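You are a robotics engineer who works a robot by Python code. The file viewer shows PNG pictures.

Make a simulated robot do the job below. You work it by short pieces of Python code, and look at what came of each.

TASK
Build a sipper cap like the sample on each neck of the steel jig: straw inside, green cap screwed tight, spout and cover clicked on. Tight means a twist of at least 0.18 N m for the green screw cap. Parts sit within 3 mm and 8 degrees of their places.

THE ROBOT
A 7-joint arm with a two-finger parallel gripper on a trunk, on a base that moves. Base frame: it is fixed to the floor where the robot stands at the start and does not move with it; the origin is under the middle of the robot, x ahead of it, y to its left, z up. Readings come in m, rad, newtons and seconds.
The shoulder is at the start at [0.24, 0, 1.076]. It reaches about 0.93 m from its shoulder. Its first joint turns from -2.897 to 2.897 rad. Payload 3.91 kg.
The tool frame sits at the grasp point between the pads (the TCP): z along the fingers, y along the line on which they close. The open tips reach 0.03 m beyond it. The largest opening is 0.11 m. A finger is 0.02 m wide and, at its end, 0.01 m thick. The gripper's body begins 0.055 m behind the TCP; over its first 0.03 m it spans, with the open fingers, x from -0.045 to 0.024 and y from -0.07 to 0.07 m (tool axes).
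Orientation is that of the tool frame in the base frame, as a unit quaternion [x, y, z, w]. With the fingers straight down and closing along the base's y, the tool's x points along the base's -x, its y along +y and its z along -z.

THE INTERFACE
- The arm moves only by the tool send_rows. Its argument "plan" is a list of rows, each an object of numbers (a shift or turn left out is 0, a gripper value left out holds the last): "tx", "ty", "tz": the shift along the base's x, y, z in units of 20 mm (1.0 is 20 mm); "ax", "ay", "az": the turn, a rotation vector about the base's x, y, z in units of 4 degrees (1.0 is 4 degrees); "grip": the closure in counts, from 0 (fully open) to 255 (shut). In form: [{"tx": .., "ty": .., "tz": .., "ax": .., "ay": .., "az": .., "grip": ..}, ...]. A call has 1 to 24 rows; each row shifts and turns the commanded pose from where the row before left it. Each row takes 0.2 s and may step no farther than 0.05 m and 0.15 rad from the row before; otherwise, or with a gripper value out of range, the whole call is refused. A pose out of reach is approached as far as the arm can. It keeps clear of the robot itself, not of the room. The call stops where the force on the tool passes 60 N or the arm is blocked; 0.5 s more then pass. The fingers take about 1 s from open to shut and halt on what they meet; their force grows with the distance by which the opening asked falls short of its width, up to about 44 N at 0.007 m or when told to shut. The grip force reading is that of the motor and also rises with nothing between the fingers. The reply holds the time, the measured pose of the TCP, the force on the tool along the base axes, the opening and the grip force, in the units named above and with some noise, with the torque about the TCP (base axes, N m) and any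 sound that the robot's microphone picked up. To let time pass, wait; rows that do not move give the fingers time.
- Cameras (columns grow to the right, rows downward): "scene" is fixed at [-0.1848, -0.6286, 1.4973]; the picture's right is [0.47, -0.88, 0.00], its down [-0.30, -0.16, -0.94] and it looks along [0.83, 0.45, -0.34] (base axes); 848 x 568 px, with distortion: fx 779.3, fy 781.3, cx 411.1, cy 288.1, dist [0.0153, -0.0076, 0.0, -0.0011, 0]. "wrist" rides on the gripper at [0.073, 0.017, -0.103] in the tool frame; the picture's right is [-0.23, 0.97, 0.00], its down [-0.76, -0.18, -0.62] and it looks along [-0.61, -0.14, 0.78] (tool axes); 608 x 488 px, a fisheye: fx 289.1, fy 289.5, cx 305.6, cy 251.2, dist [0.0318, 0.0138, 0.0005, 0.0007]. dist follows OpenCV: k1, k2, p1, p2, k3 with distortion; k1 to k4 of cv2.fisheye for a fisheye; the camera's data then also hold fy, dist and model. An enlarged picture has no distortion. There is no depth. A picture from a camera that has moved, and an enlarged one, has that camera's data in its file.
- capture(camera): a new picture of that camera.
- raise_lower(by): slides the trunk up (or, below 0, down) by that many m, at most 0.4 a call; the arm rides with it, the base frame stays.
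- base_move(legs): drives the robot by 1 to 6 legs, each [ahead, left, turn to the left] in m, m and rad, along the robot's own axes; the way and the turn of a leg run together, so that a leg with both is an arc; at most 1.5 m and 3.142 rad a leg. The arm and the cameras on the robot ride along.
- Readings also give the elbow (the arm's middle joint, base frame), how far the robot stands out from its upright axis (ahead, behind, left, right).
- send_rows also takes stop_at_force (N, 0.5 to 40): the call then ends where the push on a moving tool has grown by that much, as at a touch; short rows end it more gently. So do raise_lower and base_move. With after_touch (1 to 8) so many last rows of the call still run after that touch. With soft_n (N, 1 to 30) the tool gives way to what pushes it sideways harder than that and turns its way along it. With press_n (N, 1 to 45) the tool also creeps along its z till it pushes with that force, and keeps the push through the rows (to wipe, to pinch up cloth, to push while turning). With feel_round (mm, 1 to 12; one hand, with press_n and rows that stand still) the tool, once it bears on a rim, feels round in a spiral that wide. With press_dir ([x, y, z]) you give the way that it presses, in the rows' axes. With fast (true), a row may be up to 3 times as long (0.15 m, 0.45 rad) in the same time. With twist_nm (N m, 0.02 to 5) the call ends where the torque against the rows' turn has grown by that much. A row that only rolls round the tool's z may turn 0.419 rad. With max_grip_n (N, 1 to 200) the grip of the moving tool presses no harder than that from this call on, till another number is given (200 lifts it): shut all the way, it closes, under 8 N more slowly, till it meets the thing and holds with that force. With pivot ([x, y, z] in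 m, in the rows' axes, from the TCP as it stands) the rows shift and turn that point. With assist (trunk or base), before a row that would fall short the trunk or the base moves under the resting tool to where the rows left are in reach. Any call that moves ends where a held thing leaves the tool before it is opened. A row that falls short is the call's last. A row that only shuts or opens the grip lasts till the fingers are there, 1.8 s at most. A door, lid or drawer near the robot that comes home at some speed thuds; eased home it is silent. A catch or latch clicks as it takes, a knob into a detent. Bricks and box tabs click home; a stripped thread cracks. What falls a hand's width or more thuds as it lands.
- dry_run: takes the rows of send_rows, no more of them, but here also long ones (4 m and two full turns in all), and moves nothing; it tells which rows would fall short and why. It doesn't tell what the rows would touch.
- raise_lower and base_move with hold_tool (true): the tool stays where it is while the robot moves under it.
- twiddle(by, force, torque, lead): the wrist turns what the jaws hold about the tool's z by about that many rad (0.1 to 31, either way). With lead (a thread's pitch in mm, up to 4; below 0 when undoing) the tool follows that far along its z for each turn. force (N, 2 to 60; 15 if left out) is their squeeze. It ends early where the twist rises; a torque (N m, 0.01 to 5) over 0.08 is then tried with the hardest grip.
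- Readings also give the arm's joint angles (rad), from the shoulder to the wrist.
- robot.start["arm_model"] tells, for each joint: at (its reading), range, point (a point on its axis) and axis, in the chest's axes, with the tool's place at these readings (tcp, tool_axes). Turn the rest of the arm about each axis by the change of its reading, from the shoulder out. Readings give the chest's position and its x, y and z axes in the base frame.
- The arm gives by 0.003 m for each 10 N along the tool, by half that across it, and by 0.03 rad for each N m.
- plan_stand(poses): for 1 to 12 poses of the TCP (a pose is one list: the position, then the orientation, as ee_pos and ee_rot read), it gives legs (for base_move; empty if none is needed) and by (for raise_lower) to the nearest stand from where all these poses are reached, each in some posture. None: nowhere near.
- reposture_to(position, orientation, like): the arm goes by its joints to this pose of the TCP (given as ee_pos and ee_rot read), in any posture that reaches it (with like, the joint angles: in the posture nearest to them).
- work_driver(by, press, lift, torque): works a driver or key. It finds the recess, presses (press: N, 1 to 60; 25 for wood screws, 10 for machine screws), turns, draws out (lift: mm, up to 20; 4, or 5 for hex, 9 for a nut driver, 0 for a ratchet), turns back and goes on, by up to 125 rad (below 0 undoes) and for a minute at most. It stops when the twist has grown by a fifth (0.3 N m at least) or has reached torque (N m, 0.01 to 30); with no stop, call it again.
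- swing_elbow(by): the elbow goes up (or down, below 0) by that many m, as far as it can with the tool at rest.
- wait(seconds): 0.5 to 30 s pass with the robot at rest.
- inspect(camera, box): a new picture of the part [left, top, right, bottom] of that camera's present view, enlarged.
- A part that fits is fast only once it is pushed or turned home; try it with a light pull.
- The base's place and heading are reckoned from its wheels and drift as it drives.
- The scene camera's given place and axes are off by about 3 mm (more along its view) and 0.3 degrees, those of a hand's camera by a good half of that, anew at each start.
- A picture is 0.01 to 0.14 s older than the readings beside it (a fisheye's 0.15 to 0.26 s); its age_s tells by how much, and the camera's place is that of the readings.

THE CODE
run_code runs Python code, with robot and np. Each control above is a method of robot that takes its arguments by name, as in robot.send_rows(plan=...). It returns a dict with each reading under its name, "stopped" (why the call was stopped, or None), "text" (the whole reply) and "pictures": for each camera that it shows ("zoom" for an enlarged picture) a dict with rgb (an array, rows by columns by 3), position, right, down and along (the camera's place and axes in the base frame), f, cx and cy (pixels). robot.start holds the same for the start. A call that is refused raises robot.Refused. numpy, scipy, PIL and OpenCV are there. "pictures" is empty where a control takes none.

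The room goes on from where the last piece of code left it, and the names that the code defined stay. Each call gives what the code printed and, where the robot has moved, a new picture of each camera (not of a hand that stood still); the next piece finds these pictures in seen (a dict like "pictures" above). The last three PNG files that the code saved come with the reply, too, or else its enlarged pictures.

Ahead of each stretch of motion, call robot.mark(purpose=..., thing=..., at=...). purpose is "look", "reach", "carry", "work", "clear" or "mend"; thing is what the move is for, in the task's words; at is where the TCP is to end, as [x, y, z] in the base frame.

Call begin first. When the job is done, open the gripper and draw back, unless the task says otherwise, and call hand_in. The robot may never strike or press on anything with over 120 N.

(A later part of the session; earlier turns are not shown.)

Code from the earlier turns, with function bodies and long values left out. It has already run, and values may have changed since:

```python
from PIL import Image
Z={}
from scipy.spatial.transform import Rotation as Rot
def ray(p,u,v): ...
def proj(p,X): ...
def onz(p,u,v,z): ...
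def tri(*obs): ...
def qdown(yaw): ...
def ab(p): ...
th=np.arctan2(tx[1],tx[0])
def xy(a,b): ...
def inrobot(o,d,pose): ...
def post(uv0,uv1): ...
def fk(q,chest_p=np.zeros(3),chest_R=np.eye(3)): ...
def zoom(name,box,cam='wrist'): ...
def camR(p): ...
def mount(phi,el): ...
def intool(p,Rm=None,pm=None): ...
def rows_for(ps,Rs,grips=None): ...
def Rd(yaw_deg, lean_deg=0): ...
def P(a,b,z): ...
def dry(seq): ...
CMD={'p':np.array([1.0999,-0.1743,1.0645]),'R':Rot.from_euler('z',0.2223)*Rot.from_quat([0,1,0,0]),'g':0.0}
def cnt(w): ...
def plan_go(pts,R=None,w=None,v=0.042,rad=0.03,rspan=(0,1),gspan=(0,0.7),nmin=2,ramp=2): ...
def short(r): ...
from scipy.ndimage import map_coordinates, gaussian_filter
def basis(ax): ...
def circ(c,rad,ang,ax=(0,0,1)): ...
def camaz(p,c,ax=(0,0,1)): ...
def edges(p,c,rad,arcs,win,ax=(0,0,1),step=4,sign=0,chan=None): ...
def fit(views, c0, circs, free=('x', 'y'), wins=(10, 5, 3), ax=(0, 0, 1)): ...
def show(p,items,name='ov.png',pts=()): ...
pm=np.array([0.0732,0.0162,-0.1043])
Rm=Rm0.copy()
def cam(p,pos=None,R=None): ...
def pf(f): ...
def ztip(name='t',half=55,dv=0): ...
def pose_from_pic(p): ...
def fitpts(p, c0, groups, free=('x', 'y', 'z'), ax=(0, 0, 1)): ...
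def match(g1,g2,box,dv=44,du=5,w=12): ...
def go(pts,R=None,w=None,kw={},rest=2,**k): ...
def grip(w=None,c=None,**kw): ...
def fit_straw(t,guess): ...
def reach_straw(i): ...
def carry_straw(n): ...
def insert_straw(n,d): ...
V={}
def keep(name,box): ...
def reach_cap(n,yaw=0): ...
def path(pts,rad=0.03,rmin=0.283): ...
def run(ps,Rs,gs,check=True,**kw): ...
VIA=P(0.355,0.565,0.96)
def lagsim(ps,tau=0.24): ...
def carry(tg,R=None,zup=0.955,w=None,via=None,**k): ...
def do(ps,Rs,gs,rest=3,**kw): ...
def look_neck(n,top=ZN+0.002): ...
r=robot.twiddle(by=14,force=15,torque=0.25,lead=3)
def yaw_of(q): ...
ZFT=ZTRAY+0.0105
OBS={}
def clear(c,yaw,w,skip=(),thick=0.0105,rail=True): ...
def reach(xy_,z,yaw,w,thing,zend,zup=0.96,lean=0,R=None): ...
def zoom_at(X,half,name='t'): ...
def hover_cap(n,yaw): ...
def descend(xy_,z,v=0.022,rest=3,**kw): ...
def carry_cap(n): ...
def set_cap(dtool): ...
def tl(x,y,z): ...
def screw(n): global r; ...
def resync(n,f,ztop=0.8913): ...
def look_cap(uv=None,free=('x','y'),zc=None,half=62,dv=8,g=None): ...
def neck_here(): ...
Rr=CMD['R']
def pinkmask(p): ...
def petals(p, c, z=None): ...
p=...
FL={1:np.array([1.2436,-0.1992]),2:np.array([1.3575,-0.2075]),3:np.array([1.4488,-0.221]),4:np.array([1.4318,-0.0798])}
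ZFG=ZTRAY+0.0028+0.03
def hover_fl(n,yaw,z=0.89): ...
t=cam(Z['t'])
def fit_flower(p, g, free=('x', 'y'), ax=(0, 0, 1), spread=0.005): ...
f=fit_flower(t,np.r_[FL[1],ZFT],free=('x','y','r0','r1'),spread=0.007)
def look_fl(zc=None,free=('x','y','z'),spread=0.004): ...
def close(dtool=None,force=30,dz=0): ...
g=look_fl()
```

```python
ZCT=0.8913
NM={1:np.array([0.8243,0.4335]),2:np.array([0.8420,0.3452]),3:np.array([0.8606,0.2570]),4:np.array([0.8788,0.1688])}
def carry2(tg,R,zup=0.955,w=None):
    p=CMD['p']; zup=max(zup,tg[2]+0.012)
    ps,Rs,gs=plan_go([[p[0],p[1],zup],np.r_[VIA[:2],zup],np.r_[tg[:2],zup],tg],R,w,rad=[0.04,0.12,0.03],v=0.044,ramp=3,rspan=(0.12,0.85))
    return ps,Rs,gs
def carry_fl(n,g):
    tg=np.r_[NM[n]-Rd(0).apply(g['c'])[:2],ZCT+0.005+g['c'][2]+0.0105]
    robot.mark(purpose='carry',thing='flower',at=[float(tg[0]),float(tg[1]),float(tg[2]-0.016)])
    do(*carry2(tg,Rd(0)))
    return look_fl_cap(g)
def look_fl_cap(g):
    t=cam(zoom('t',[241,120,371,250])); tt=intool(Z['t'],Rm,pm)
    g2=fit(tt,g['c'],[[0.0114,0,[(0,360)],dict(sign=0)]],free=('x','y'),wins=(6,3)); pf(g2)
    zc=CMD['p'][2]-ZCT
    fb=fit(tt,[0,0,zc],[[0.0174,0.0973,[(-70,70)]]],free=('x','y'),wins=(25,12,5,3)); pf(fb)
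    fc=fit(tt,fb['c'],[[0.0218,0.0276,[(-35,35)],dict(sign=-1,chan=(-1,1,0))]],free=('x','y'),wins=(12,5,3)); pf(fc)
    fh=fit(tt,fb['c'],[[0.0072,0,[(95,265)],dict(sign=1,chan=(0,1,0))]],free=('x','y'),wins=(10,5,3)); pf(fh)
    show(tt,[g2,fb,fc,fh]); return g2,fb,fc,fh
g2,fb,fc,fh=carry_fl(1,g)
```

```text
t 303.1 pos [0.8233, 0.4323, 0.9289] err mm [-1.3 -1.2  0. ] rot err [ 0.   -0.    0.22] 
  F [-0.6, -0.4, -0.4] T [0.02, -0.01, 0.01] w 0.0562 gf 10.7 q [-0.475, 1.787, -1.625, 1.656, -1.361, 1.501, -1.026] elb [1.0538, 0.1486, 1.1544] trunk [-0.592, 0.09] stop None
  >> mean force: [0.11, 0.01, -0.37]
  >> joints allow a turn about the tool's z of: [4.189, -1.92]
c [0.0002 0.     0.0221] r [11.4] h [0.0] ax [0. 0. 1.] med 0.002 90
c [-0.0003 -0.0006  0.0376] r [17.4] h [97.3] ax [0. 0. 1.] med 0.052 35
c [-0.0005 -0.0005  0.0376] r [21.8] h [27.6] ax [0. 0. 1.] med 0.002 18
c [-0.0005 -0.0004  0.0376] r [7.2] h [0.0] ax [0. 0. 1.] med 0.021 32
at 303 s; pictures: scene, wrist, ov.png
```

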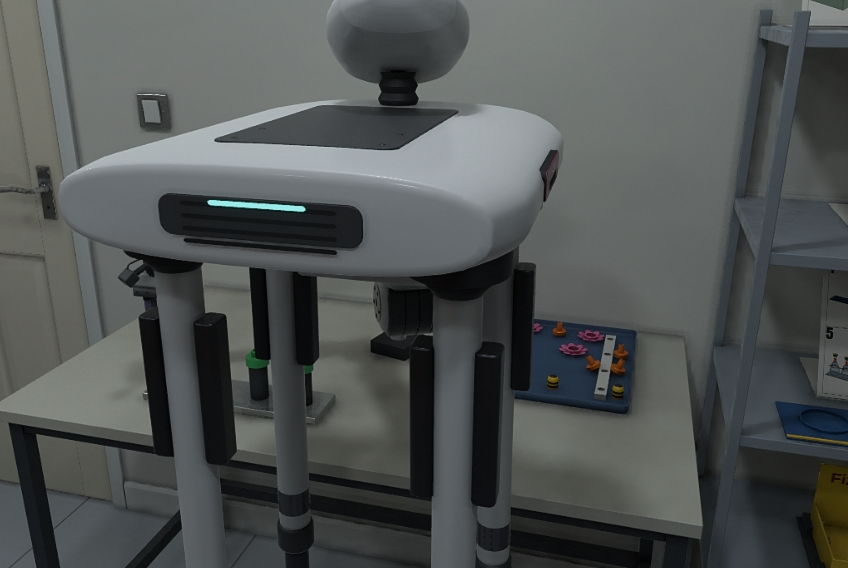

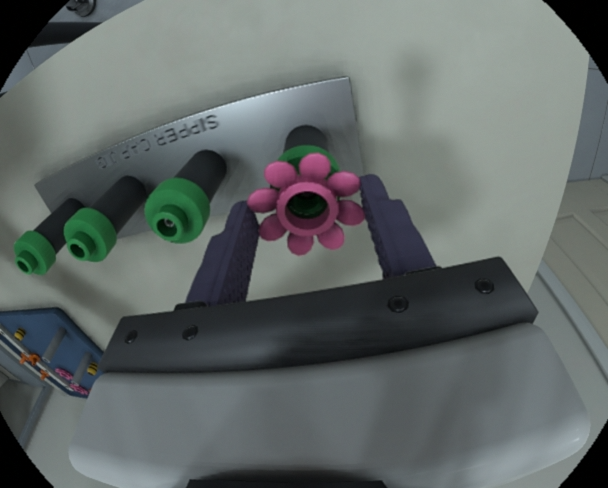

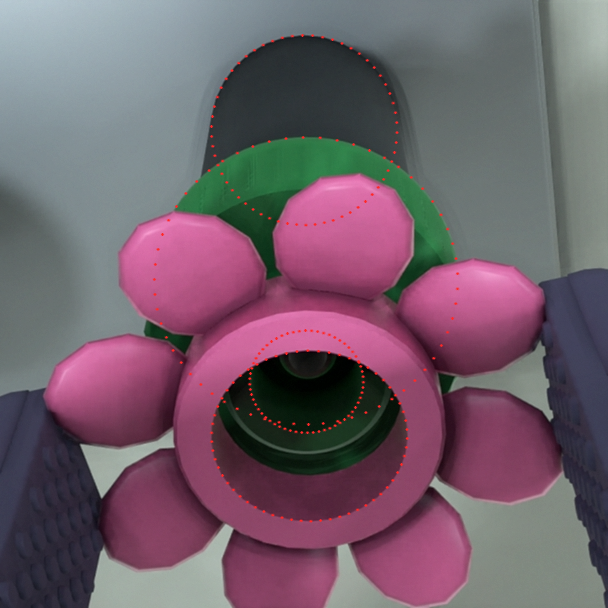

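```python
def set_fl(g2,fh):
    global p,Rr
    d=(fh['c']-g2['c'])*1000; p=CMD['p'].copy(); Rr=CMD['R']; z0=p[2]
    zs=[z0-0.0005,z0-0.002,z0-0.004,z0-0.006,z0-0.008,z0-0.011,z0-0.0135,z0-0.015,z0-0.0162,z0-0.0174,z0-0.0186]
    ps=[p]+[tl(d[0],d[1],z) for z in zs]
    run(ps,[Rr]*len(ps),None,check=False,stop_at_force=2.5)
    print('went down',round((z0-CMD['p'][2])*1000,1))
    t=ztip(half=85,dv=-8); Image.fromarray(np.clip(t['rgb']*1.3,0,255).astype(np.uint8)).save('t.png')
    return z0-CMD['p'][2]
set_fl(g2,fh)
```

```text
t 304.6 pos [0.8253, 0.4304, 0.9242] err mm [-0.1 -2.8  0. ] rot err [ 0.   -0.    0.22] 
  F [-0.5, 0.4, 0.4] T [-0.01, -0.01, -0.04] w 0.0562 gf 10.3 q [-0.471, 1.782, -1.63, 1.662, -1.367, 1.494, -1.026] elb [1.0496, 0.1474, 1.1491] trunk [-0.591, 0.092] stop stopped in row 5: the force on the tool changed by as much as was asked; the commanded pose now lies on the row's line, as far along as the tool got
  >> joints allow a turn about the tool's z of: [4.189, -1.92]
  >> stopped in row 5: the force on the tool changed by as much as was asked; the commanded pose now lies on the row's line, as far along as the tool got
went down 4.7
at 305 s; pictures: scene, wrist, t.png
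```

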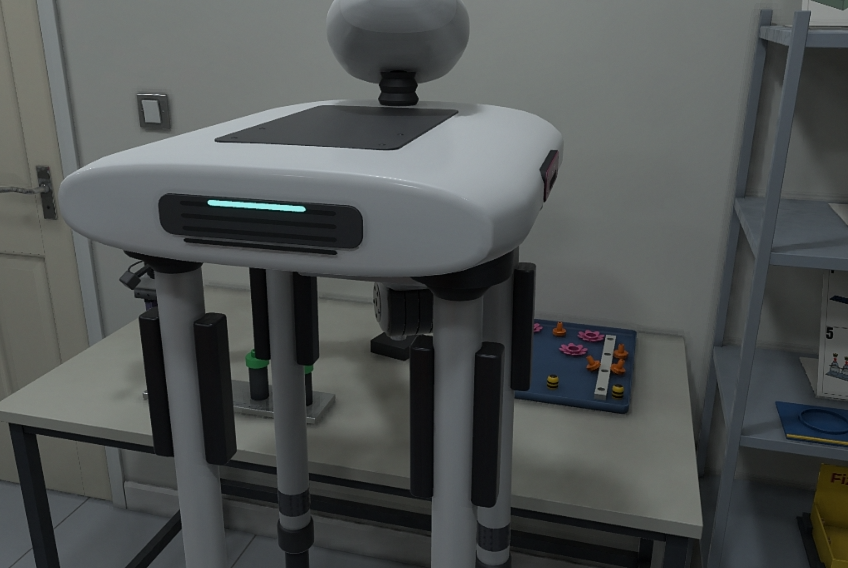

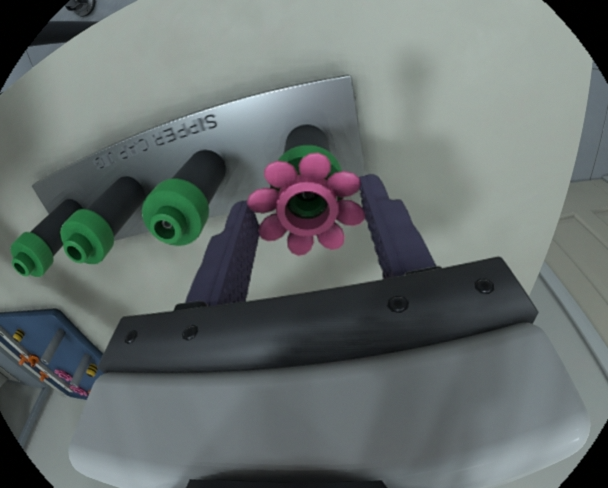

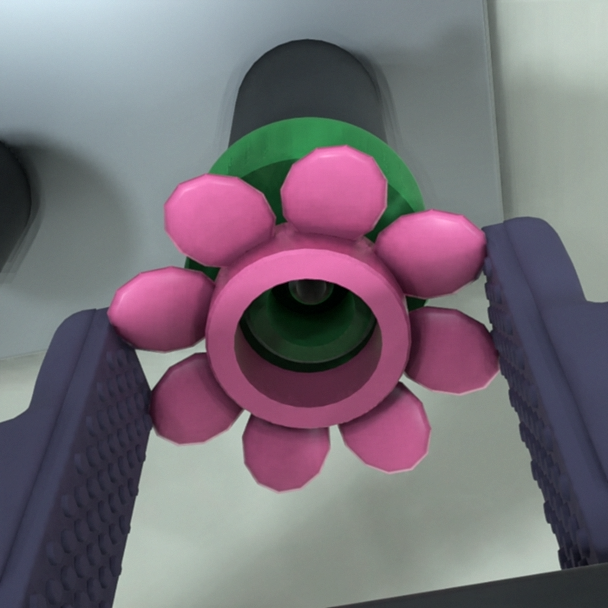

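```python
g2,fb,fc,fh=look_fl_cap(g)
tt=intool(Z['t'],Rm,pm)
e=fit(tt,g2['c'],[[0.0114,0.0105,[(125,235)],dict(sign=1,chan=(1,0,0))]],free=('x','y'),wins=(6,3)); pf(e)
e=fit(tt,g2['c'],[[0.0114,0.0105,[(125,235)],dict(sign=1,chan=(1,0,0))]],free=('h0',),wins=(6,3)); pf(e)
fh2=fit(tt,fh['c'],[[0.0100,0,[(125,235)],dict(sign=-1,chan=(0,1,0))]],free=('x','y'),wins=(6,3)); pf(fh2)
z=zoom('t2',[276,172,338,234]); Image.fromarray(np.clip(z['rgb']*1.8,0,255).astype(np.uint8)).save('t2.png')
```

```text
c [0.0002 0.     0.0221] r [11.4] h [0.0] ax [0. 0. 1.] med 0.002 90
c [0.0009 0.0005 0.0329] r [17.4] h [97.3] ax [0. 0. 1.] med 0.042 35
c [0.0008 0.0006 0.0329] r [21.8] h [27.6] ax [0. 0. 1.] med 0.008 18
c [0.0009 0.0006 0.0329] r [7.2] h [0.0] ax [0. 0. 1.] med 0.023 29
c [0.0002 0.     0.0221] r [11.4] h [10.5] ax [0. 0. 1.] med 0.007 28
c [0.0002 0.     0.0221] r [11.4] h [10.52] ax [0. 0. 1.] med 0.001 28
c [0.0004 0.0005 0.0329] r [10.0] h [0.0] ax [0. 0. 1.] med 0.074 28
at 305 s; pictures: ov.png, t2.png
```

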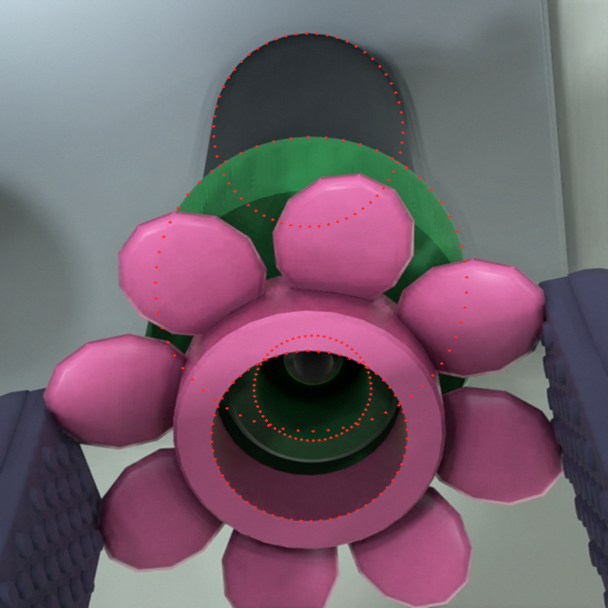

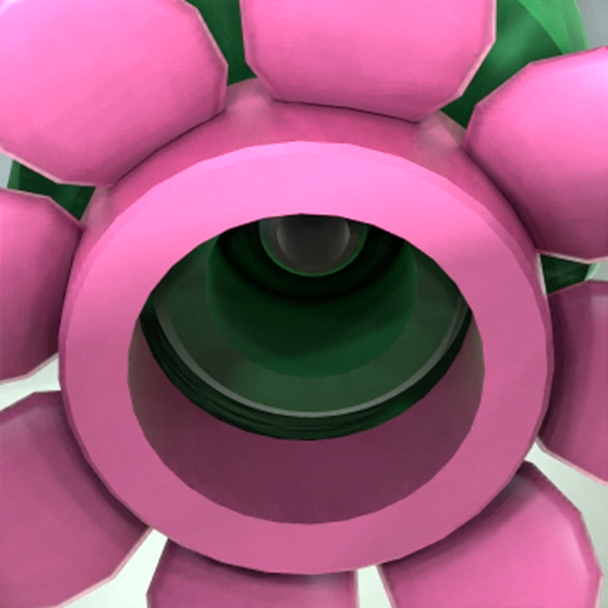

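```python
robot.mark(purpose='mend',thing='flower',at=[0.8247,0.4336,0.9127])
p=CMD['p'].copy(); Rr=CMD['R']; z0=p[2]
zs=[z0+0.0007,z0+0.0005,z0-0.0005,z0-0.002,z0-0.004,z0-0.007,z0-0.009,z0-0.0105,z0-0.0117,z0-0.013,z0-0.0142]
ps=[p]+[tl(0.45,0.4,z) for z in zs]
run(ps,[Rr]*len(ps),None,check=False,stop_at_force=2.5)
print('went down',round((z0-CMD['p'][2])*1000,1))
g2,fb,fc,fh=look_fl_cap(g)
```

```text
t 307.4 pos [0.8242, 0.4324, 0.9133] err mm [-0.7 -1.1 -0. ] rot err [ 0.   -0.    0.22] 
  F [-0.4, 0.0, 0.5] T [0.01, 0.0, 0.03] w 0.0562 gf 10.1 q [-0.475, 1.768, -1.646, 1.662, -1.382, 1.48, -1.025] elb [1.0511, 0.1543, 1.1433] trunk [-0.591, 0.091] stop stopped in row 11: the force on the tool changed by as much as was asked; the commanded pose now lies on the row's line, as far along as the tool got
  >> joints allow a turn about the tool's z of: [4.189, -1.92]
  >> stopped in row 11: the force on the tool changed by as much as was asked; the commanded pose now lies on the row's line, as far along as the tool got
went down 10.9
c [0.0002 0.     0.0221] r [11.4] h [0.0] ax [0. 0. 1.] med 0.001 90
c [ 0.0008 -0.0003  0.022 ] r [17.4] h [97.3] ax [0. 0. 1.] med 0.056 35
c [ 0.0007 -0.0001  0.022 ] r [21.8] h [27.6] ax [0. 0. 1.] med 0.026 14
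c [ 0.0007 -0.0002  0.022 ] r [7.2] h [0.0] ax [0. 0. 1.] med 0.001 43
at 307 s; pictures: scene, wrist, ov.png
```

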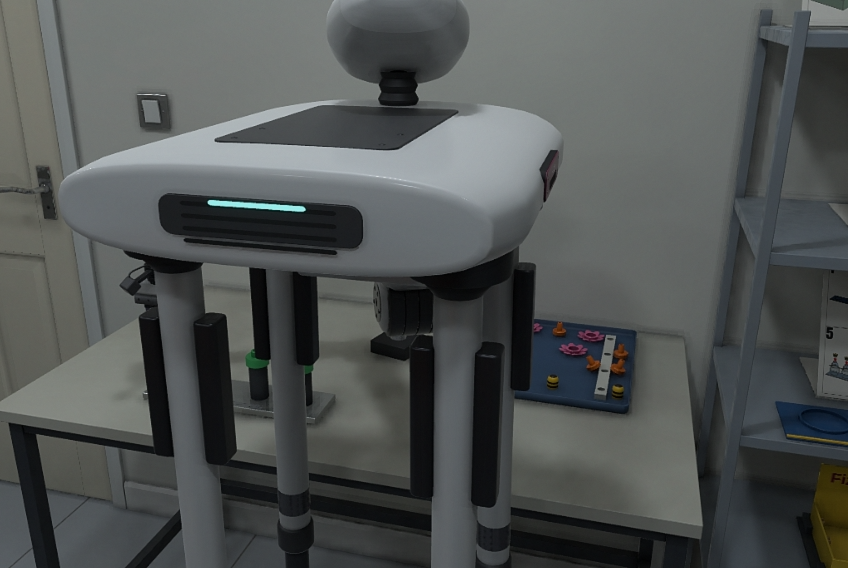

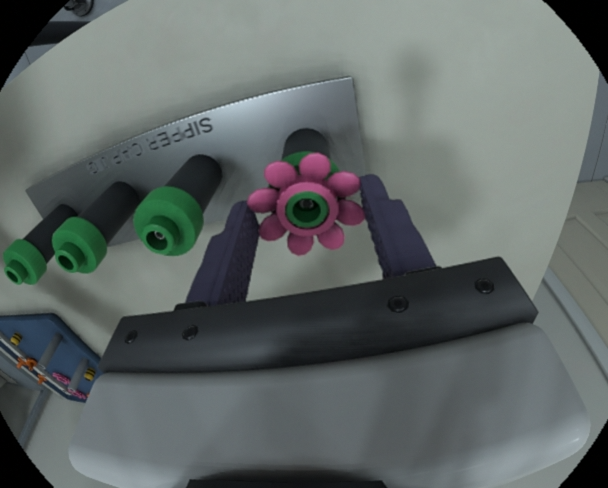

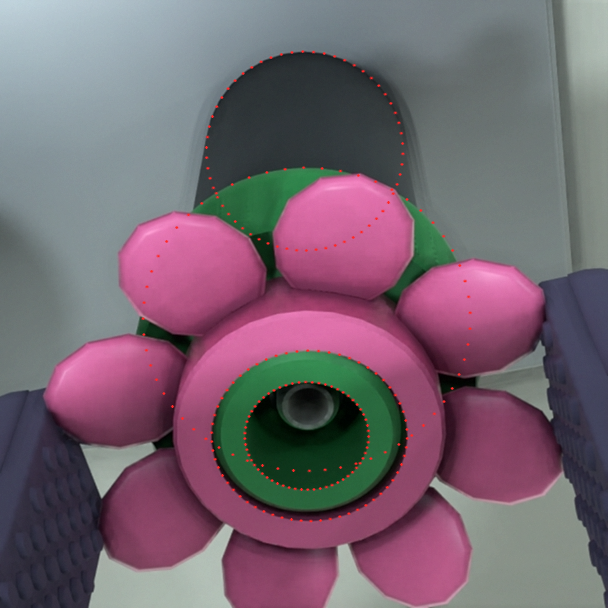

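```python
def release(w,thing):
    p=CMD['p']; robot.mark(purpose='clear',thing=thing,at=[float(p[0]),float(p[1]),0.96]); return grip(w)
def hover_fl(n,yaw,z=0.885,lean=0):
    reach(FL[n],z,yaw,0.067,'flower',ZFG,lean=lean)
    t=zoom_at(np.r_[FL[n],ZFT],58)
    f=fit_flower(t,np.r_[FL[n],ZFT],spread=0.005); f=fit(t,f['c'],[[0.0114,0,[(0,360)],dict(sign=1,chan=(1,0,0))]],free=('x','y','z'),wins=(4,3)); pf(f); show(t,[f],'ov2.png'); print((f['c'][:2]-FL[n])*1000, petals(t,f['c'])[0]-np.degrees(th))
    return f
release(0.067,'flower')
OBS.pop('fl1')
f=hover_fl(2,-9.2)
if abs(f['c'][2]-ZFT)<0.004 and f['med']<0.05:
    descend(f['c'][:2],ZFG)
    g=look_fl()
```

```text
t 307.9 pos [0.8242, 0.4324, 0.9133] err mm [-0.7 -1.1 -0. ] rot err [ 0.   -0.    0.22] 
  F [0.1, 0.0, 0.0] T [0.02, 0.0, 0.02] w 0.0669 gf 0.1 q [-0.475, 1.768, -1.646, 1.662, -1.382, 1.48, -1.025] elb [1.0511, 0.1543, 1.1433] trunk [-0.591, 0.091] stop None
  >> mean force: [-0.28, 0.28, 0.42]
  >> joints allow a turn about the tool's z of: [4.189, -1.92]
z when 3/10/30 mm aside [0.932, 0.94, 0.95] rows 23
t 313.3 pos [1.3566, -0.2092, 0.8841] err mm [-0.9 -1.7 -0.9] rot err [-0.    0.    0.12] 
  F [-0.6, 1.2, 0.0] T [-0.01, 0.01, 0.01] w 0.0669 gf 0.1 q [1.185, 1.58, -1.546, 1.546, -1.564, 1.595, -2.618] elb [1.0384, -0.3777, 1.0805] trunk [-0.591, 0.091] stop None
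  >> mean force: [0.3, -0.25, 0.12]
  >> joints allow a turn about the tool's z of: [5.585, -0.349]
c [ 1.3589 -0.2089  0.7968] r [11.4] h [0.0] ax [0. 0. 1.] med 0.007 90
[ 1.3507 -1.3592] -31.702627423125723
t 315.2 pos [1.357, -0.2102, 0.8155] err mm [-1.9 -1.3 -2.1] rot err [-0.    0.11  0.12] 
  F [0.0, 0.2, 0.5] T [-0.01, 0.04, 0.01] w 0.0669 gf 0.1 q [1.182, 1.504, -1.625, 1.534, -1.635, 1.515, -2.625] elb [1.0393, -0.376, 1.0424] trunk [-0.591, 0.091] stop None
  >> mean force: [0.26, 0.14, -0.19]
  >> joints allow a turn about the tool's z of: [5.76, -0.349]
c [-0.0003 -0.0004  0.0204] r [11.4] h [0.0] ax [0. 0. 1.] med 0.003 90
at 315 s; pictures: scene, wrist, ov2.png, ov.png
```

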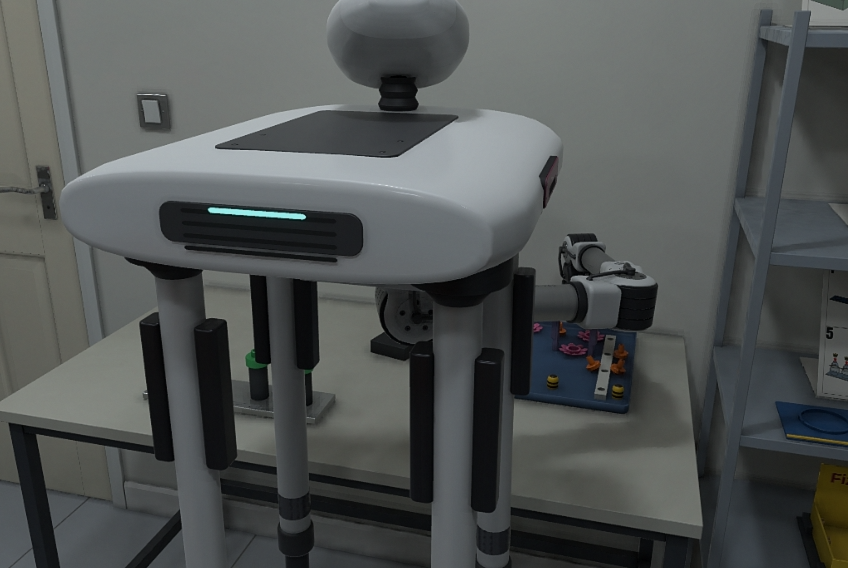

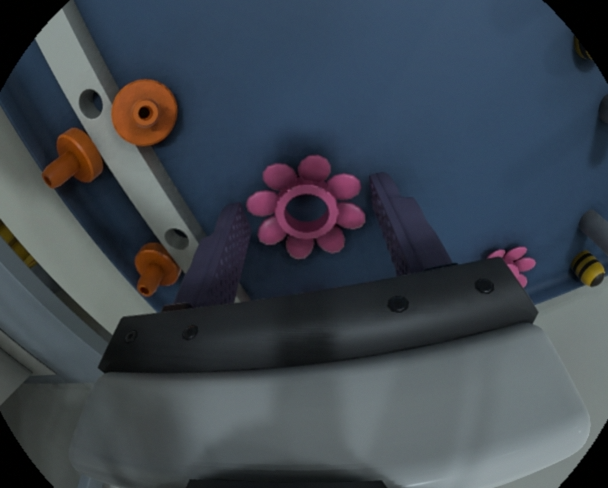

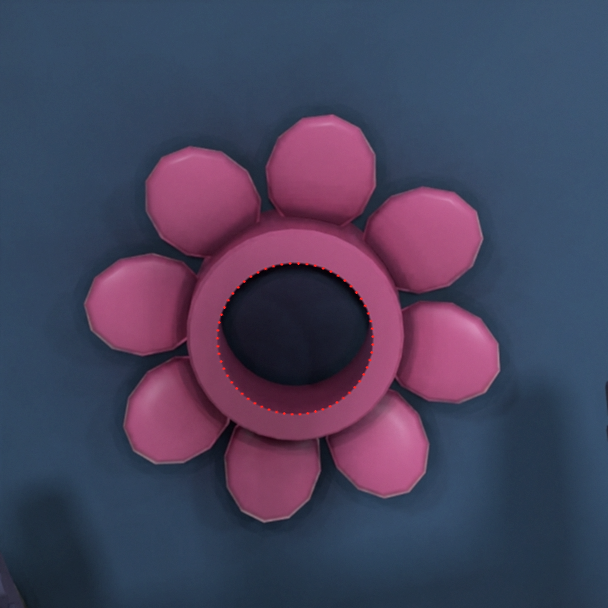

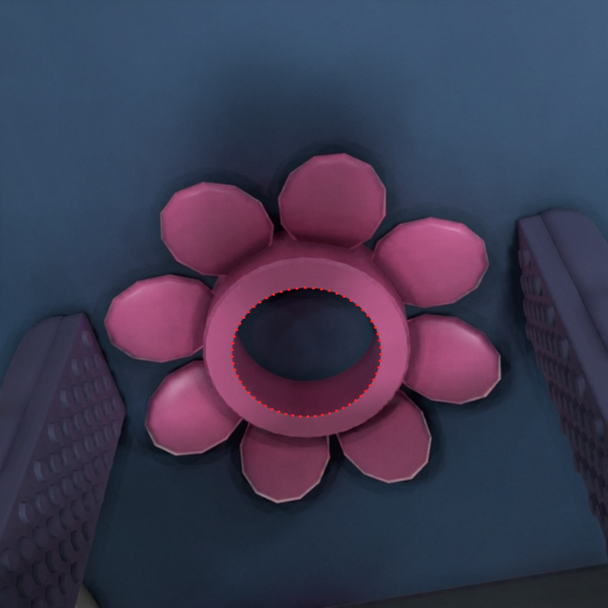

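```python
def keepz(name,box,dz): 
    V[name]=cam(zoom(name,box),pos=CMD['p']+[0,0,dz]); return V[name]
dz=-(CMD['p'][2]-ZFT-g['c'][2]); print(dz)
keepz('f2_sp3',[105,72,185,152],dz); keepz('f2_sp4',[35,120,110,195],dz); keepz('f2_sp2',[120,235,190,305],dz); keepz('f2_bee4',[555,200,608,295],dz)
close(None,force=12)
g=look_fl()
if 0.053<r['gripper_width']<0.06: g2,fb,fc,fh=carry_fl(2,g)
```

```text
-0.0019412553694523396
t 316.6 pos [1.357, -0.2102, 0.8155] err mm [-1.9 -1.3 -2.1] rot err [-0.    0.11  0.12] 
  F [0.0, 0.0, -0.2] T [0.0, 0.0, 0.02] w 0.0563 gf 10.8 q [1.182, 1.504, -1.625, 1.534, -1.635, 1.515, -2.625] elb [1.0393, -0.376, 1.0424] trunk [-0.584, 0.098] stop None
  >> mean force: [-0.12, 0.08, -0.28]
  >> joints allow a turn about the tool's z of: [5.76, -0.349]
c [-0.0004  0.      0.0202] r [11.4] h [0.0] ax [0. 0. 1.] med 0.002 90
t 322.7 pos [0.8414, 0.3447, 0.9273] err mm [-0.2 -0.4  0.3] rot err [ 0.34  0.04 -0.01] 
  F [-0.9, -0.4, 0.0] T [0.0, 0.03, -0.01] w 0.0563 gf 11.0 q [-0.253, 1.855, -1.607, 1.988, -1.326, 1.421, -0.922] elb [1.093, 0.0874, 1.177] trunk [-0.591, 0.091] stop None
  >> mean force: [0.02, 0.08, -0.15]
  >> joints allow a turn about the tool's z of: [4.014, -2.094]
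c [-0.0005  0.      0.0202] r [11.4] h [0.0] ax [0. 0. 1.] med 0.014 90
c [-0.0009 -0.001   0.0357] r [17.4] h [97.3] ax [0. 0. 1.] med 0.038 34
c [-0.0009 -0.0005  0.0357] r [21.8] h [27.6] ax [0. 0. 1.] med 0.005 18
c [-0.0006 -0.0003  0.0357] r [7.2] h [0.0] ax [0. 0. 1.] med 0.029 31
at 323 s; pictures: scene, wrist, ov.png
```

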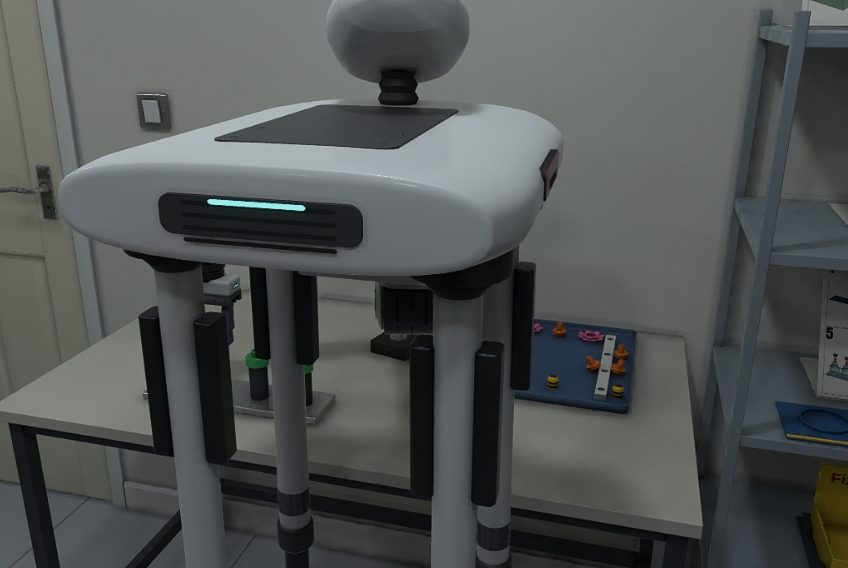

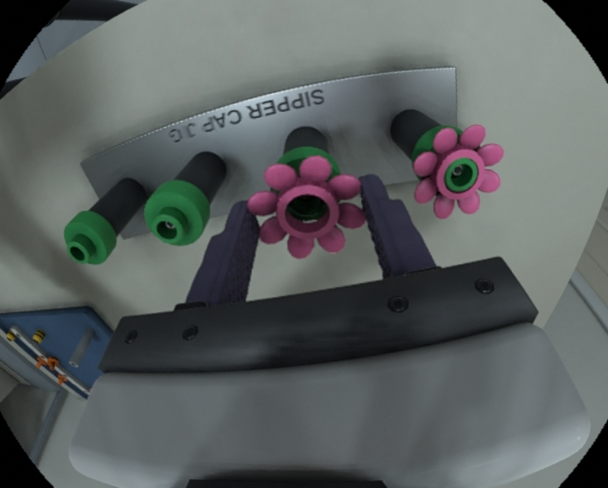

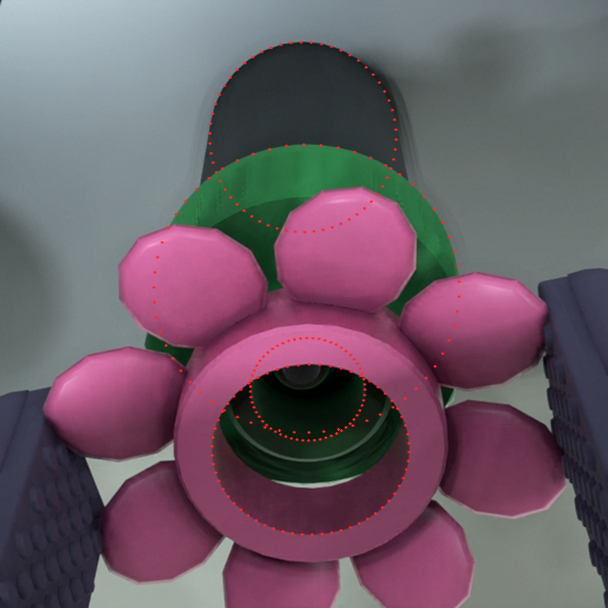

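```python
def set_fl(d,gap=0.005):
    global p,Rr
    p=CMD['p'].copy(); Rr=CMD['R']; z0=p[2]; zt0=z0-gap
    zs=[z0-0.0005]+[z for z in (zt0+0.003,zt0+0.001) if z<z0-0.001]+[zt0-x for x in (0.001,0.003,0.006,0.0085,0.010,0.0112,0.0124,0.0136)]
    ps=[p]+[tl(d[0],d[1],z) for z in zs]
    run(ps,[Rr]*len(ps),None,check=False,stop_at_force=2.5)
    print('went down',round((z0-CMD['p'][2])*1000,1))
    return (z0-CMD['p'][2])>gap+0.008
ok=set_fl([0,0])
g2,fb,fc,fh=look_fl_cap(g)
```

```text
t 325.4 pos [0.841, 0.3439, 0.9115] err mm [-0.6 -1.2  0. ] rot err [ 0.34  0.04 -0.01] 
  F [0.4, -0.7, -0.1] T [0.04, -0.03, -0.05] w 0.0563 gf 11.3 q [-0.26, 1.836, -1.637, 1.995, -1.356, 1.4, -0.911] elb [1.0937, 0.0896, 1.1683] trunk [-0.592, 0.091] stop stopped in row 11: the force on the tool changed by as much as was asked; the commanded pose now lies on the row's line, as far along as the tool got
  >> joints allow a turn about the tool's z of: [4.014, -2.094]
  >> stopped in row 11: the force on the tool changed by as much as was asked; the commanded pose now lies on the row's line, as far along as the tool got
went down 15.5
c [-0.0005  0.      0.0202] r [11.4] h [0.0] ax [0. 0. 1.] med 0.026 90
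c [-0.0016 -0.0007  0.0202] r [17.4] h [97.3] ax [0. 0. 1.] med 0.05 34
c [-0.0016 -0.0001  0.0202] r [21.8] h [27.6] ax [0. 0. 1.] med 0.043 13
c [-0.0015 -0.0002  0.0202] r [7.2] h [0.0] ax [0. 0. 1.] med 0.002 43
at 325 s; pictures: scene, wrist, ov.png
```

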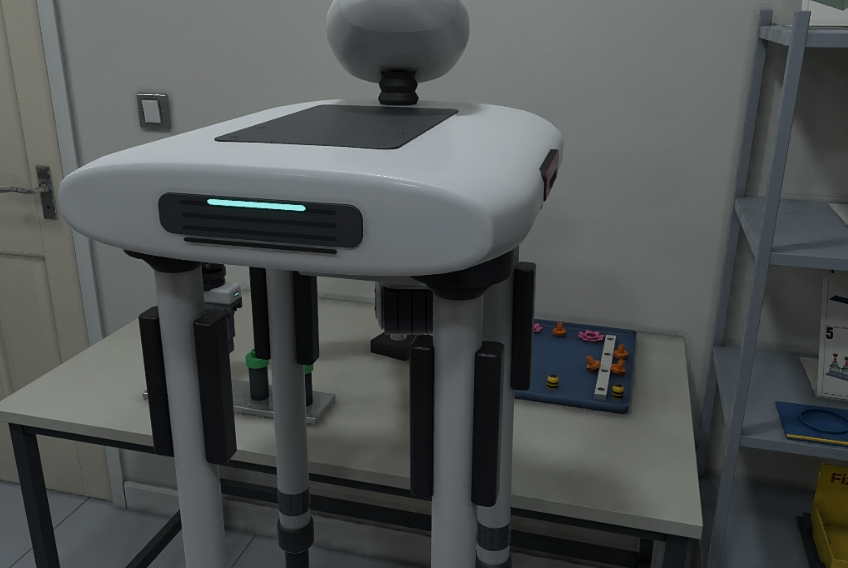

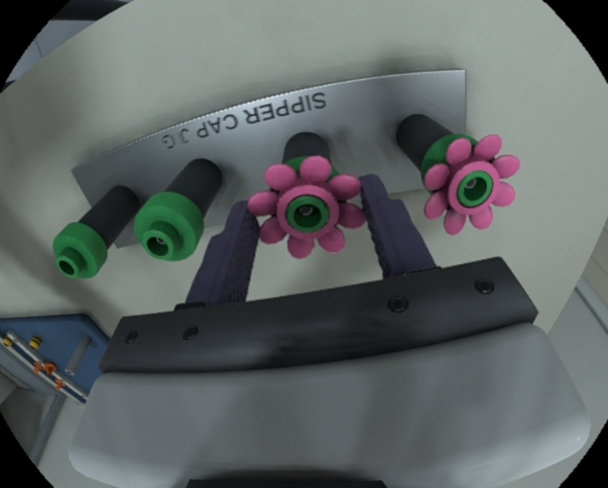

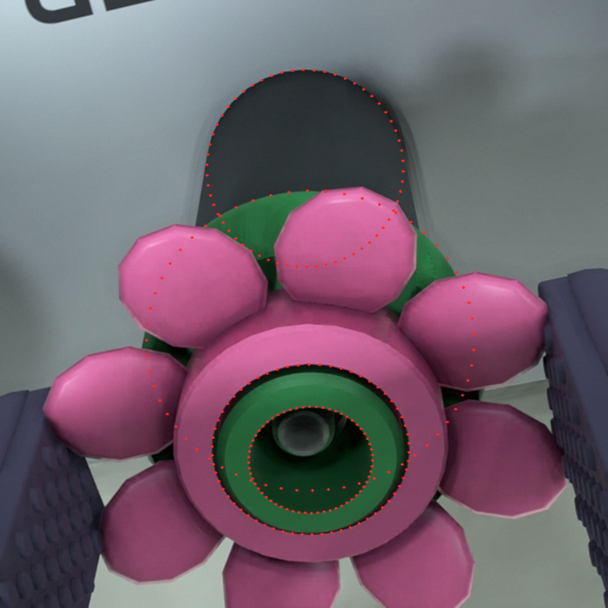

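```python
Wt=intool(robot.start['pictures']['wrist'],Rm,pm)
for uv in [(100,370),(538,320),(70,445),(590,420)]:
    o,d=ray(Wt,*uv); print(uv,[np.round(o+d*(x-o[0])/d[0],3) for x in (0.012,0.024)])
print('room to the table edge',0.740-ab(np.r_[FL[3],0])[0],0.740-ab(np.r_[FL[4],0])[0])
```

```text
(100, 370) [array([ 0.012, -0.068, -0.069]), array([ 0.024, -0.052, -0.076])]
(538, 320) [array([ 0.012,  0.062, -0.07 ]), array([ 0.024,  0.053, -0.077])]
(70, 445) [array([ 0.012, -0.068, -0.095]), array([ 0.024, -0.052, -0.097])]
(590, 420) [array([ 0.012,  0.062, -0.098]), array([ 0.024,  0.053, -0.099])]
room to the table edge 0.08539802427939913 0.0708178606287998
at 325 s; pictures: none, as the robot has not moved
```

```python
release(0.067,'flower'); OBS.pop('fl2')
CMD['R']=Rot.from_rotvec(np.radians([0.15,0.04,0]))*CMD['R']
f=hover_fl(3,-95.3)
```

```text
t 326.1 pos [0.841, 0.3439, 0.9115] err mm [-0.6 -1.2  0. ] rot err [ 0.34  0.04 -0.01] 
  F [-0.2, 0.5, 0.0] T [0.02, 0.02, 0.02] w 0.0671 gf 0.1 q [-0.26, 1.836, -1.637, 1.995, -1.356, 1.4, -0.911] elb [1.0937, 0.0896, 1.1683] trunk [-0.592, 0.091] stop None
  >> mean force: [0.54, -0.11, 0.01]
  >> joints allow a turn about the tool's z of: [4.014, -2.094]
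z when 3/10/30 mm aside [0.93, 0.94, 0.95] rows 23
t 331.5 pos [1.4476, -0.2211, 0.8835] err mm [-1.2 -0.1 -1.5] rot err [0.07 0.25 0.09] 
  F [0.2, 0.0, -0.6] T [-0.01, 0.0, 0.0] w 0.0671 gf 0.0 q [0.932, 1.662, -1.693, 1.061, -1.428, 1.511, -1.36] elb [1.095, -0.3099, 1.1066] trunk [-0.592, 0.091] stop None
  >> mean force: [-0.15, -0.03, -0.07]
  >> joints allow a turn about the tool's z of: [4.363, -1.571]
c [ 1.4509 -0.2229  0.798 ] r [11.4] h [0.0] ax [0. 0. 1.] med 0.003 90
[ 2.1393 -1.9412] -27.972620699194792
at 332 s; pictures: scene, wrist, ov2.png
```

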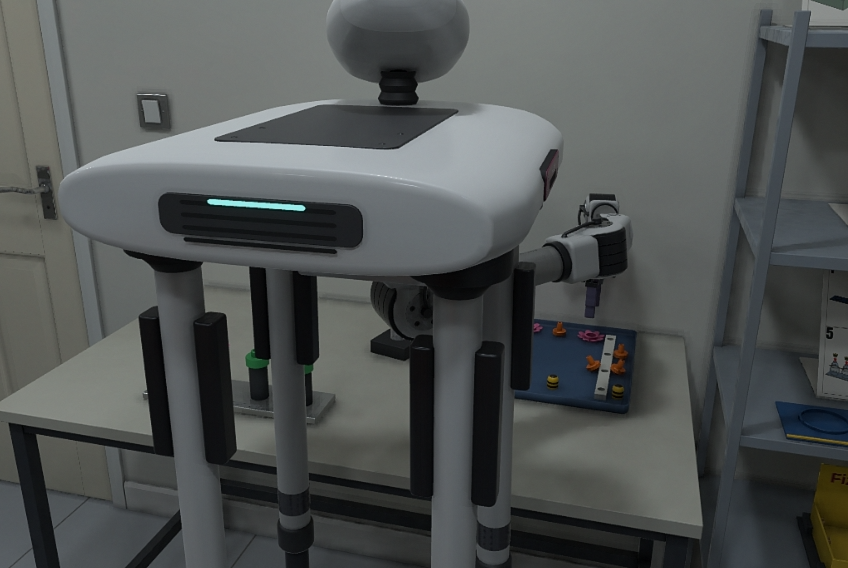

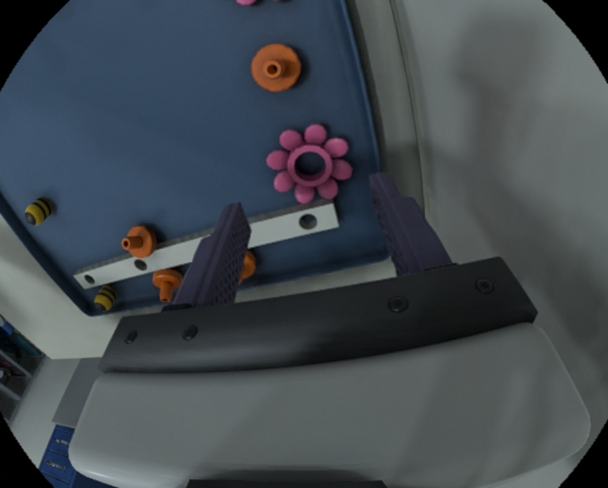

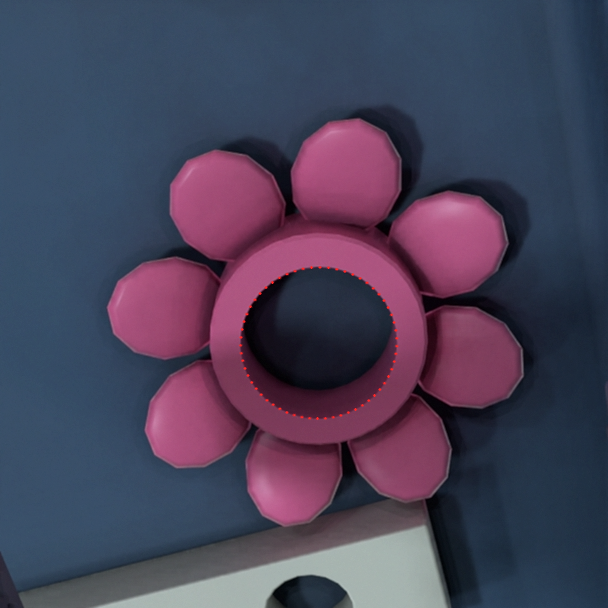

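```python
dz=ZFT-f['c'][2]
keepz('f3_sp1',[240,32,312,104],dz); w_=keepz('f3_wall',[340,60,470,190],dz); keepz('f3_sp34',[110,215,190,305],dz)
Image.fromarray(np.clip(w_['rgb']*1.3,0,255).astype(np.uint8)).save('wall.png')
descend(f['c'][:2],ZFG+0.0025)
g=look_fl(zc=0.022)
```

```text
t 333.2 pos [1.4494, -0.2262, 0.8194] err mm [-1.5 -3.3 -0.7] rot err [0.07 0.25 0.09] 
  F [0.3, -0.5, 0.6] T [0.04, -0.04, 0.01] w 0.0671 gf 0.1 q [0.918, 1.576, -1.742, 1.03, -1.475, 1.429, -1.374] elb [1.0991, -0.3065, 1.0717] trunk [-0.592, 0.091] stop None
  >> mean force: [-0.07, -0.08, -0.03]
  >> joints allow a turn about the tool's z of: [4.363, -1.571]
c [ 0.0014 -0.0002  0.0236] r [11.4] h [0.0] ax [0. 0. 1.] med 0.008 90
at 333 s; pictures: scene, wrist, wall.png, ov.png
```

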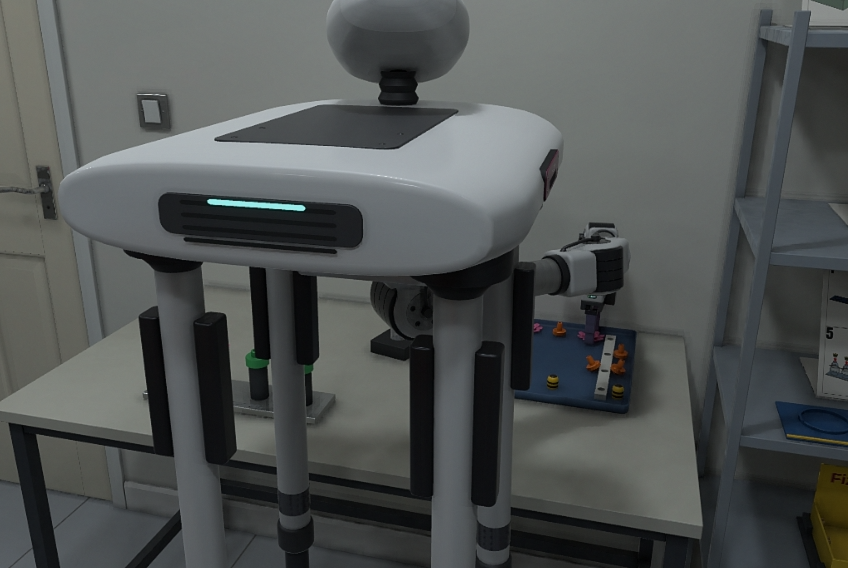

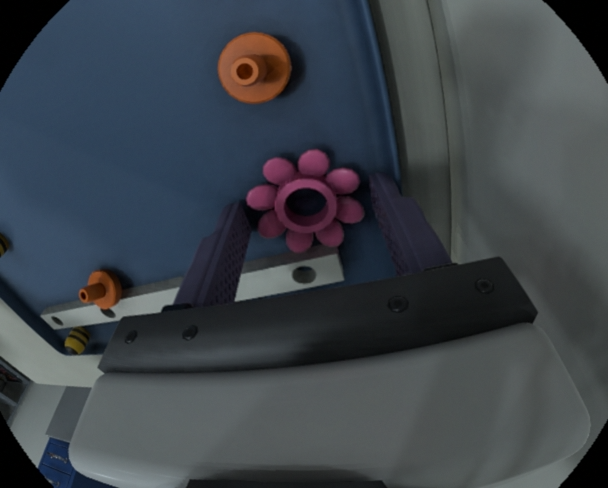

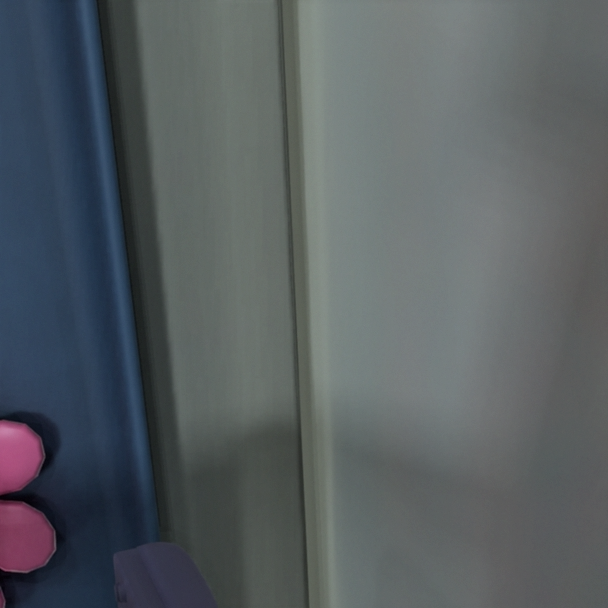

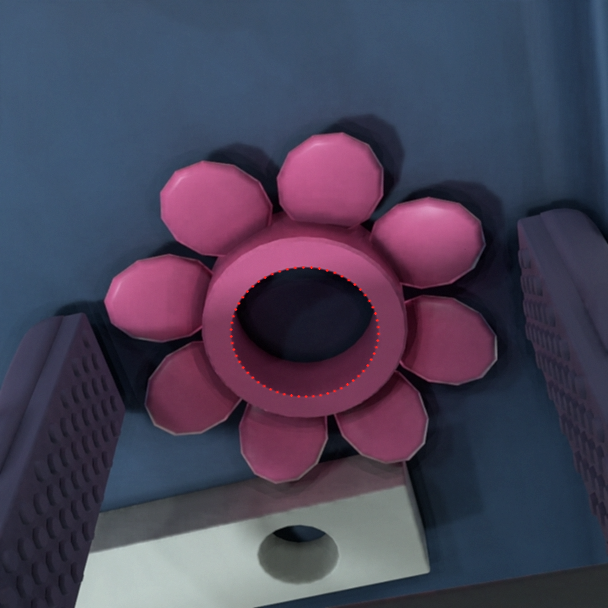

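```python
close(g['c']*0.7,force=12,dz=-0.001)
g=look_fl(zc=0.022)
if 0.053<r['gripper_width']<0.06: g2,fb,fc,fh=carry_fl(3,g)
```

```text
t 334.9 pos [1.4501, -0.2239, 0.8185] err mm [-0.6 -1.9 -0.6] rot err [0.07 0.25 0.09] 
  F [-0.2, 0.3, 0.0] T [0.0, -0.02, 0.01] w 0.0563 gf 11.7 q [0.916, 1.574, -1.742, 1.031, -1.475, 1.428, -1.372] elb [1.1026, -0.3072, 1.0719] trunk [-0.592, 0.091] stop None
  >> mean force: [0.08, 0.14, 0.16]
  >> joints allow a turn about the tool's z of: [4.363, -1.571]
c [-0.0002 -0.      0.0226] r [11.4] h [0.0] ax [0. 0. 1.] med 0.007 90
t 340.9 pos [0.8588, 0.2569, 0.9298] err mm [-1.6 -0.1  0.4] rot err [-0.25  0.2   0.22] 
  F [0.2, -0.8, -0.3] T [-0.01, 0.02, 0.02] w 0.0563 gf 11.3 q [-0.035, 1.857, -1.529, 2.262, -1.318, 1.422, -0.86] elb [1.1287, 0.0184, 1.178] trunk [-0.592, 0.091] stop None
  >> mean force: [0.32, 0.19, -0.15]
  >> joints allow a turn about the tool's z of: [3.84, -2.094]
c [-0.0002 -0.      0.0226] r [11.4] h [0.0] ax [0. 0. 1.] med 0.027 90
c [-0.0015 -0.0013  0.0381] r [17.4] h [97.3] ax [0. 0. 1.] med 0.04 35
c [-0.0014 -0.0015  0.0381] r [21.8] h [27.6] ax [0. 0. 1.] med 0.001 18
c [-0.0011 -0.0015  0.0381] r [7.2] h [0.0] ax [0. 0. 1.] med 0.023 29
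at 341 s; pictures: scene, wrist, ov.png
```

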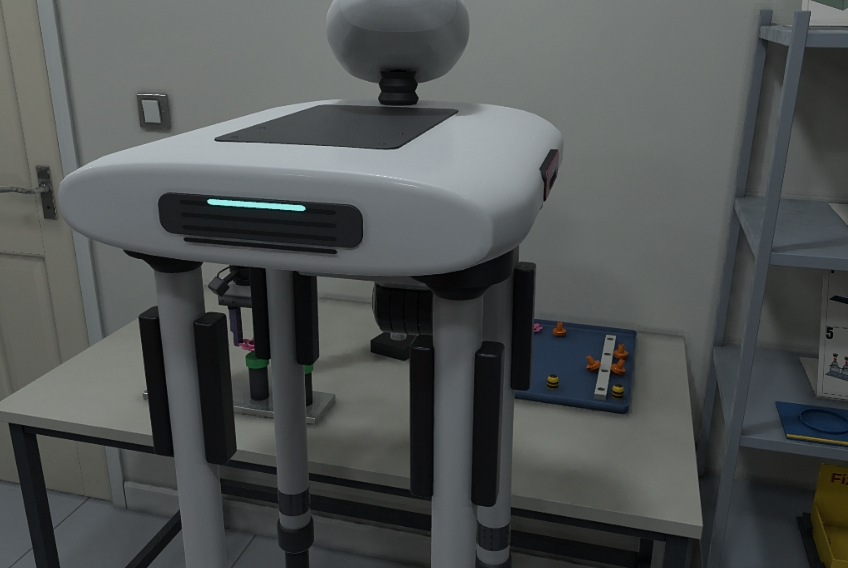

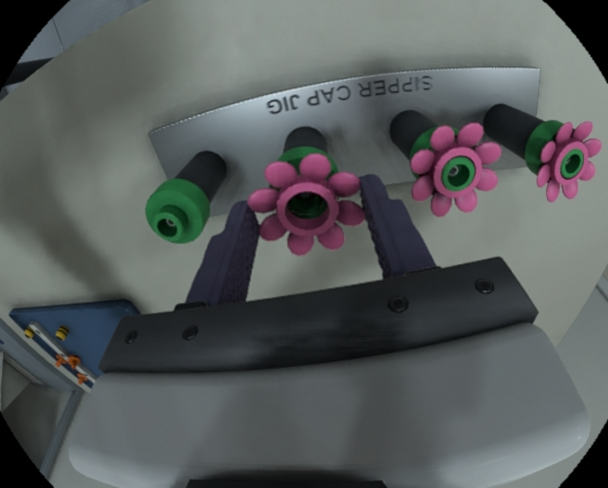

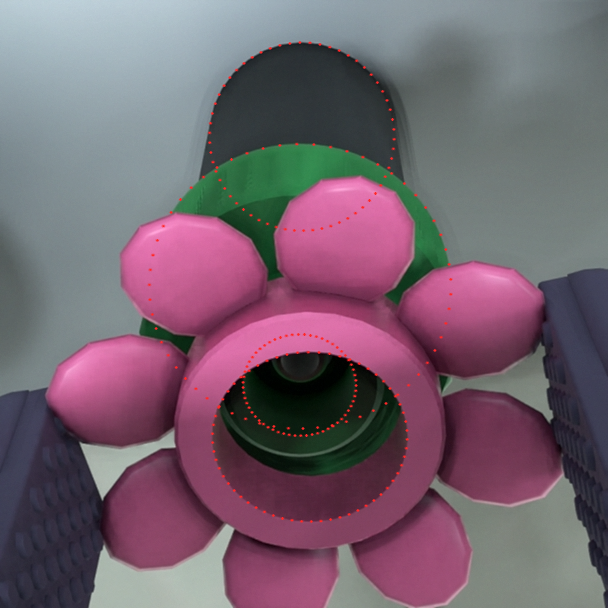

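```python
def nudge(d,dz):
    p=CMD['p']; q=p+CMD['R'].apply([d[0]*1e-3,d[1]*1e-3,0])+[0,0,dz]
    return run([p,q,q,q],[CMD['R']]*4,None,check=False)
def damp(d):
    d=np.array(d[:2],float); n=np.linalg.norm(d)
    return d*0 if n<0.3 else d*max(0.6,(n-0.45)/n)
def place_fl(g,g2,fc,fh):
    d=((fh['c']+fc['c'])/2-g2['c'])*1000; gap=0.005
    if np.hypot(*d[:2])>0.9:
        nudge(damp(d),-0.003); gap=0.002
        g2,fb,fc,fh=look_fl_cap(g); d=((fh['c']+fc['c'])/2-g2['c'])*1000; print('left',d[:2])
    ok=set_fl(damp(d),gap); look_fl_cap(g); return ok
ok=place_fl(g,g2,fc,fh)
```

```text
t 341.6 pos [0.8603, 0.2564, 0.9264] err mm [-1.1  0.3 -0. ] rot err [-0.25  0.2   0.22] 
  F [1.3, 0.0, -0.6] T [0.0, 0.03, 0.0] w 0.0563 gf 11.1 q [-0.031, 1.854, -1.536, 2.264, -1.326, 1.417, -0.862] elb [1.1284, 0.0147, 1.1778] trunk [-0.592, 0.091] stop None
  >> mean force: [0.0, -0.14, -0.2]
  >> joints allow a turn about the tool's z of: [3.84, -2.094]
c [-0.0002 -0.      0.0226] r [11.4] h [0.0] ax [0. 0. 1.] med 0.026 90
c [-0.0001 -0.0006  0.0351] r [17.4] h [97.3] ax [0. 0. 1.] med 0.033 35
c [ 0.     -0.0008  0.0351] r [21.8] h [27.6] ax [0. 0. 1.] med 0.003 18
c [ 0.0013 -0.0006  0.0351] r [7.2] h [0.0] ax [0. 0. 1.] med 0.143 31
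left [ 0.8575 -0.6945]
t 342.8 pos [0.8596, 0.2541, 0.9249] err mm [-1.4 -1.4 -0. ] rot err [-0.24  0.09  0.22] 
  F [-0.1, 0.3, 0.1] T [-0.02, -0.01, 0.0] w 0.0563 gf 11.2 q [-0.028, 1.852, -1.539, 2.272, -1.33, 1.414, -0.859] elb [1.1279, 0.0164, 1.1783] trunk [-0.592, 0.091] stop stopped in row 4: the force on the tool changed by as much as was asked; the commanded pose now lies on the row's line, as far along as the tool got
  >> joints allow a turn about the tool's z of: [3.84, -2.094]
  >> stopped in row 4: the force on the tool changed by as much as was asked; the commanded pose now lies on the row's line, as far along as the tool got
went down 1.5
c [-0.0002 -0.      0.0226] r [11.4] h [0.0] ax [0. 0. 1.] med 0.029 90
c [-0.0013  0.0013  0.0336] r [17.4] h [97.3] ax [0. 0. 1.] med 0.037 35
c [-0.0012  0.0011  0.0336] r [21.8] h [27.6] ax [0. 0. 1.] med 0.004 18
c [-0.0011  0.0018  0.0336] r [7.2] h [0.0] ax [0. 0. 1.] med 0.171 37
at 343 s; pictures: scene, wrist, ov.png
```

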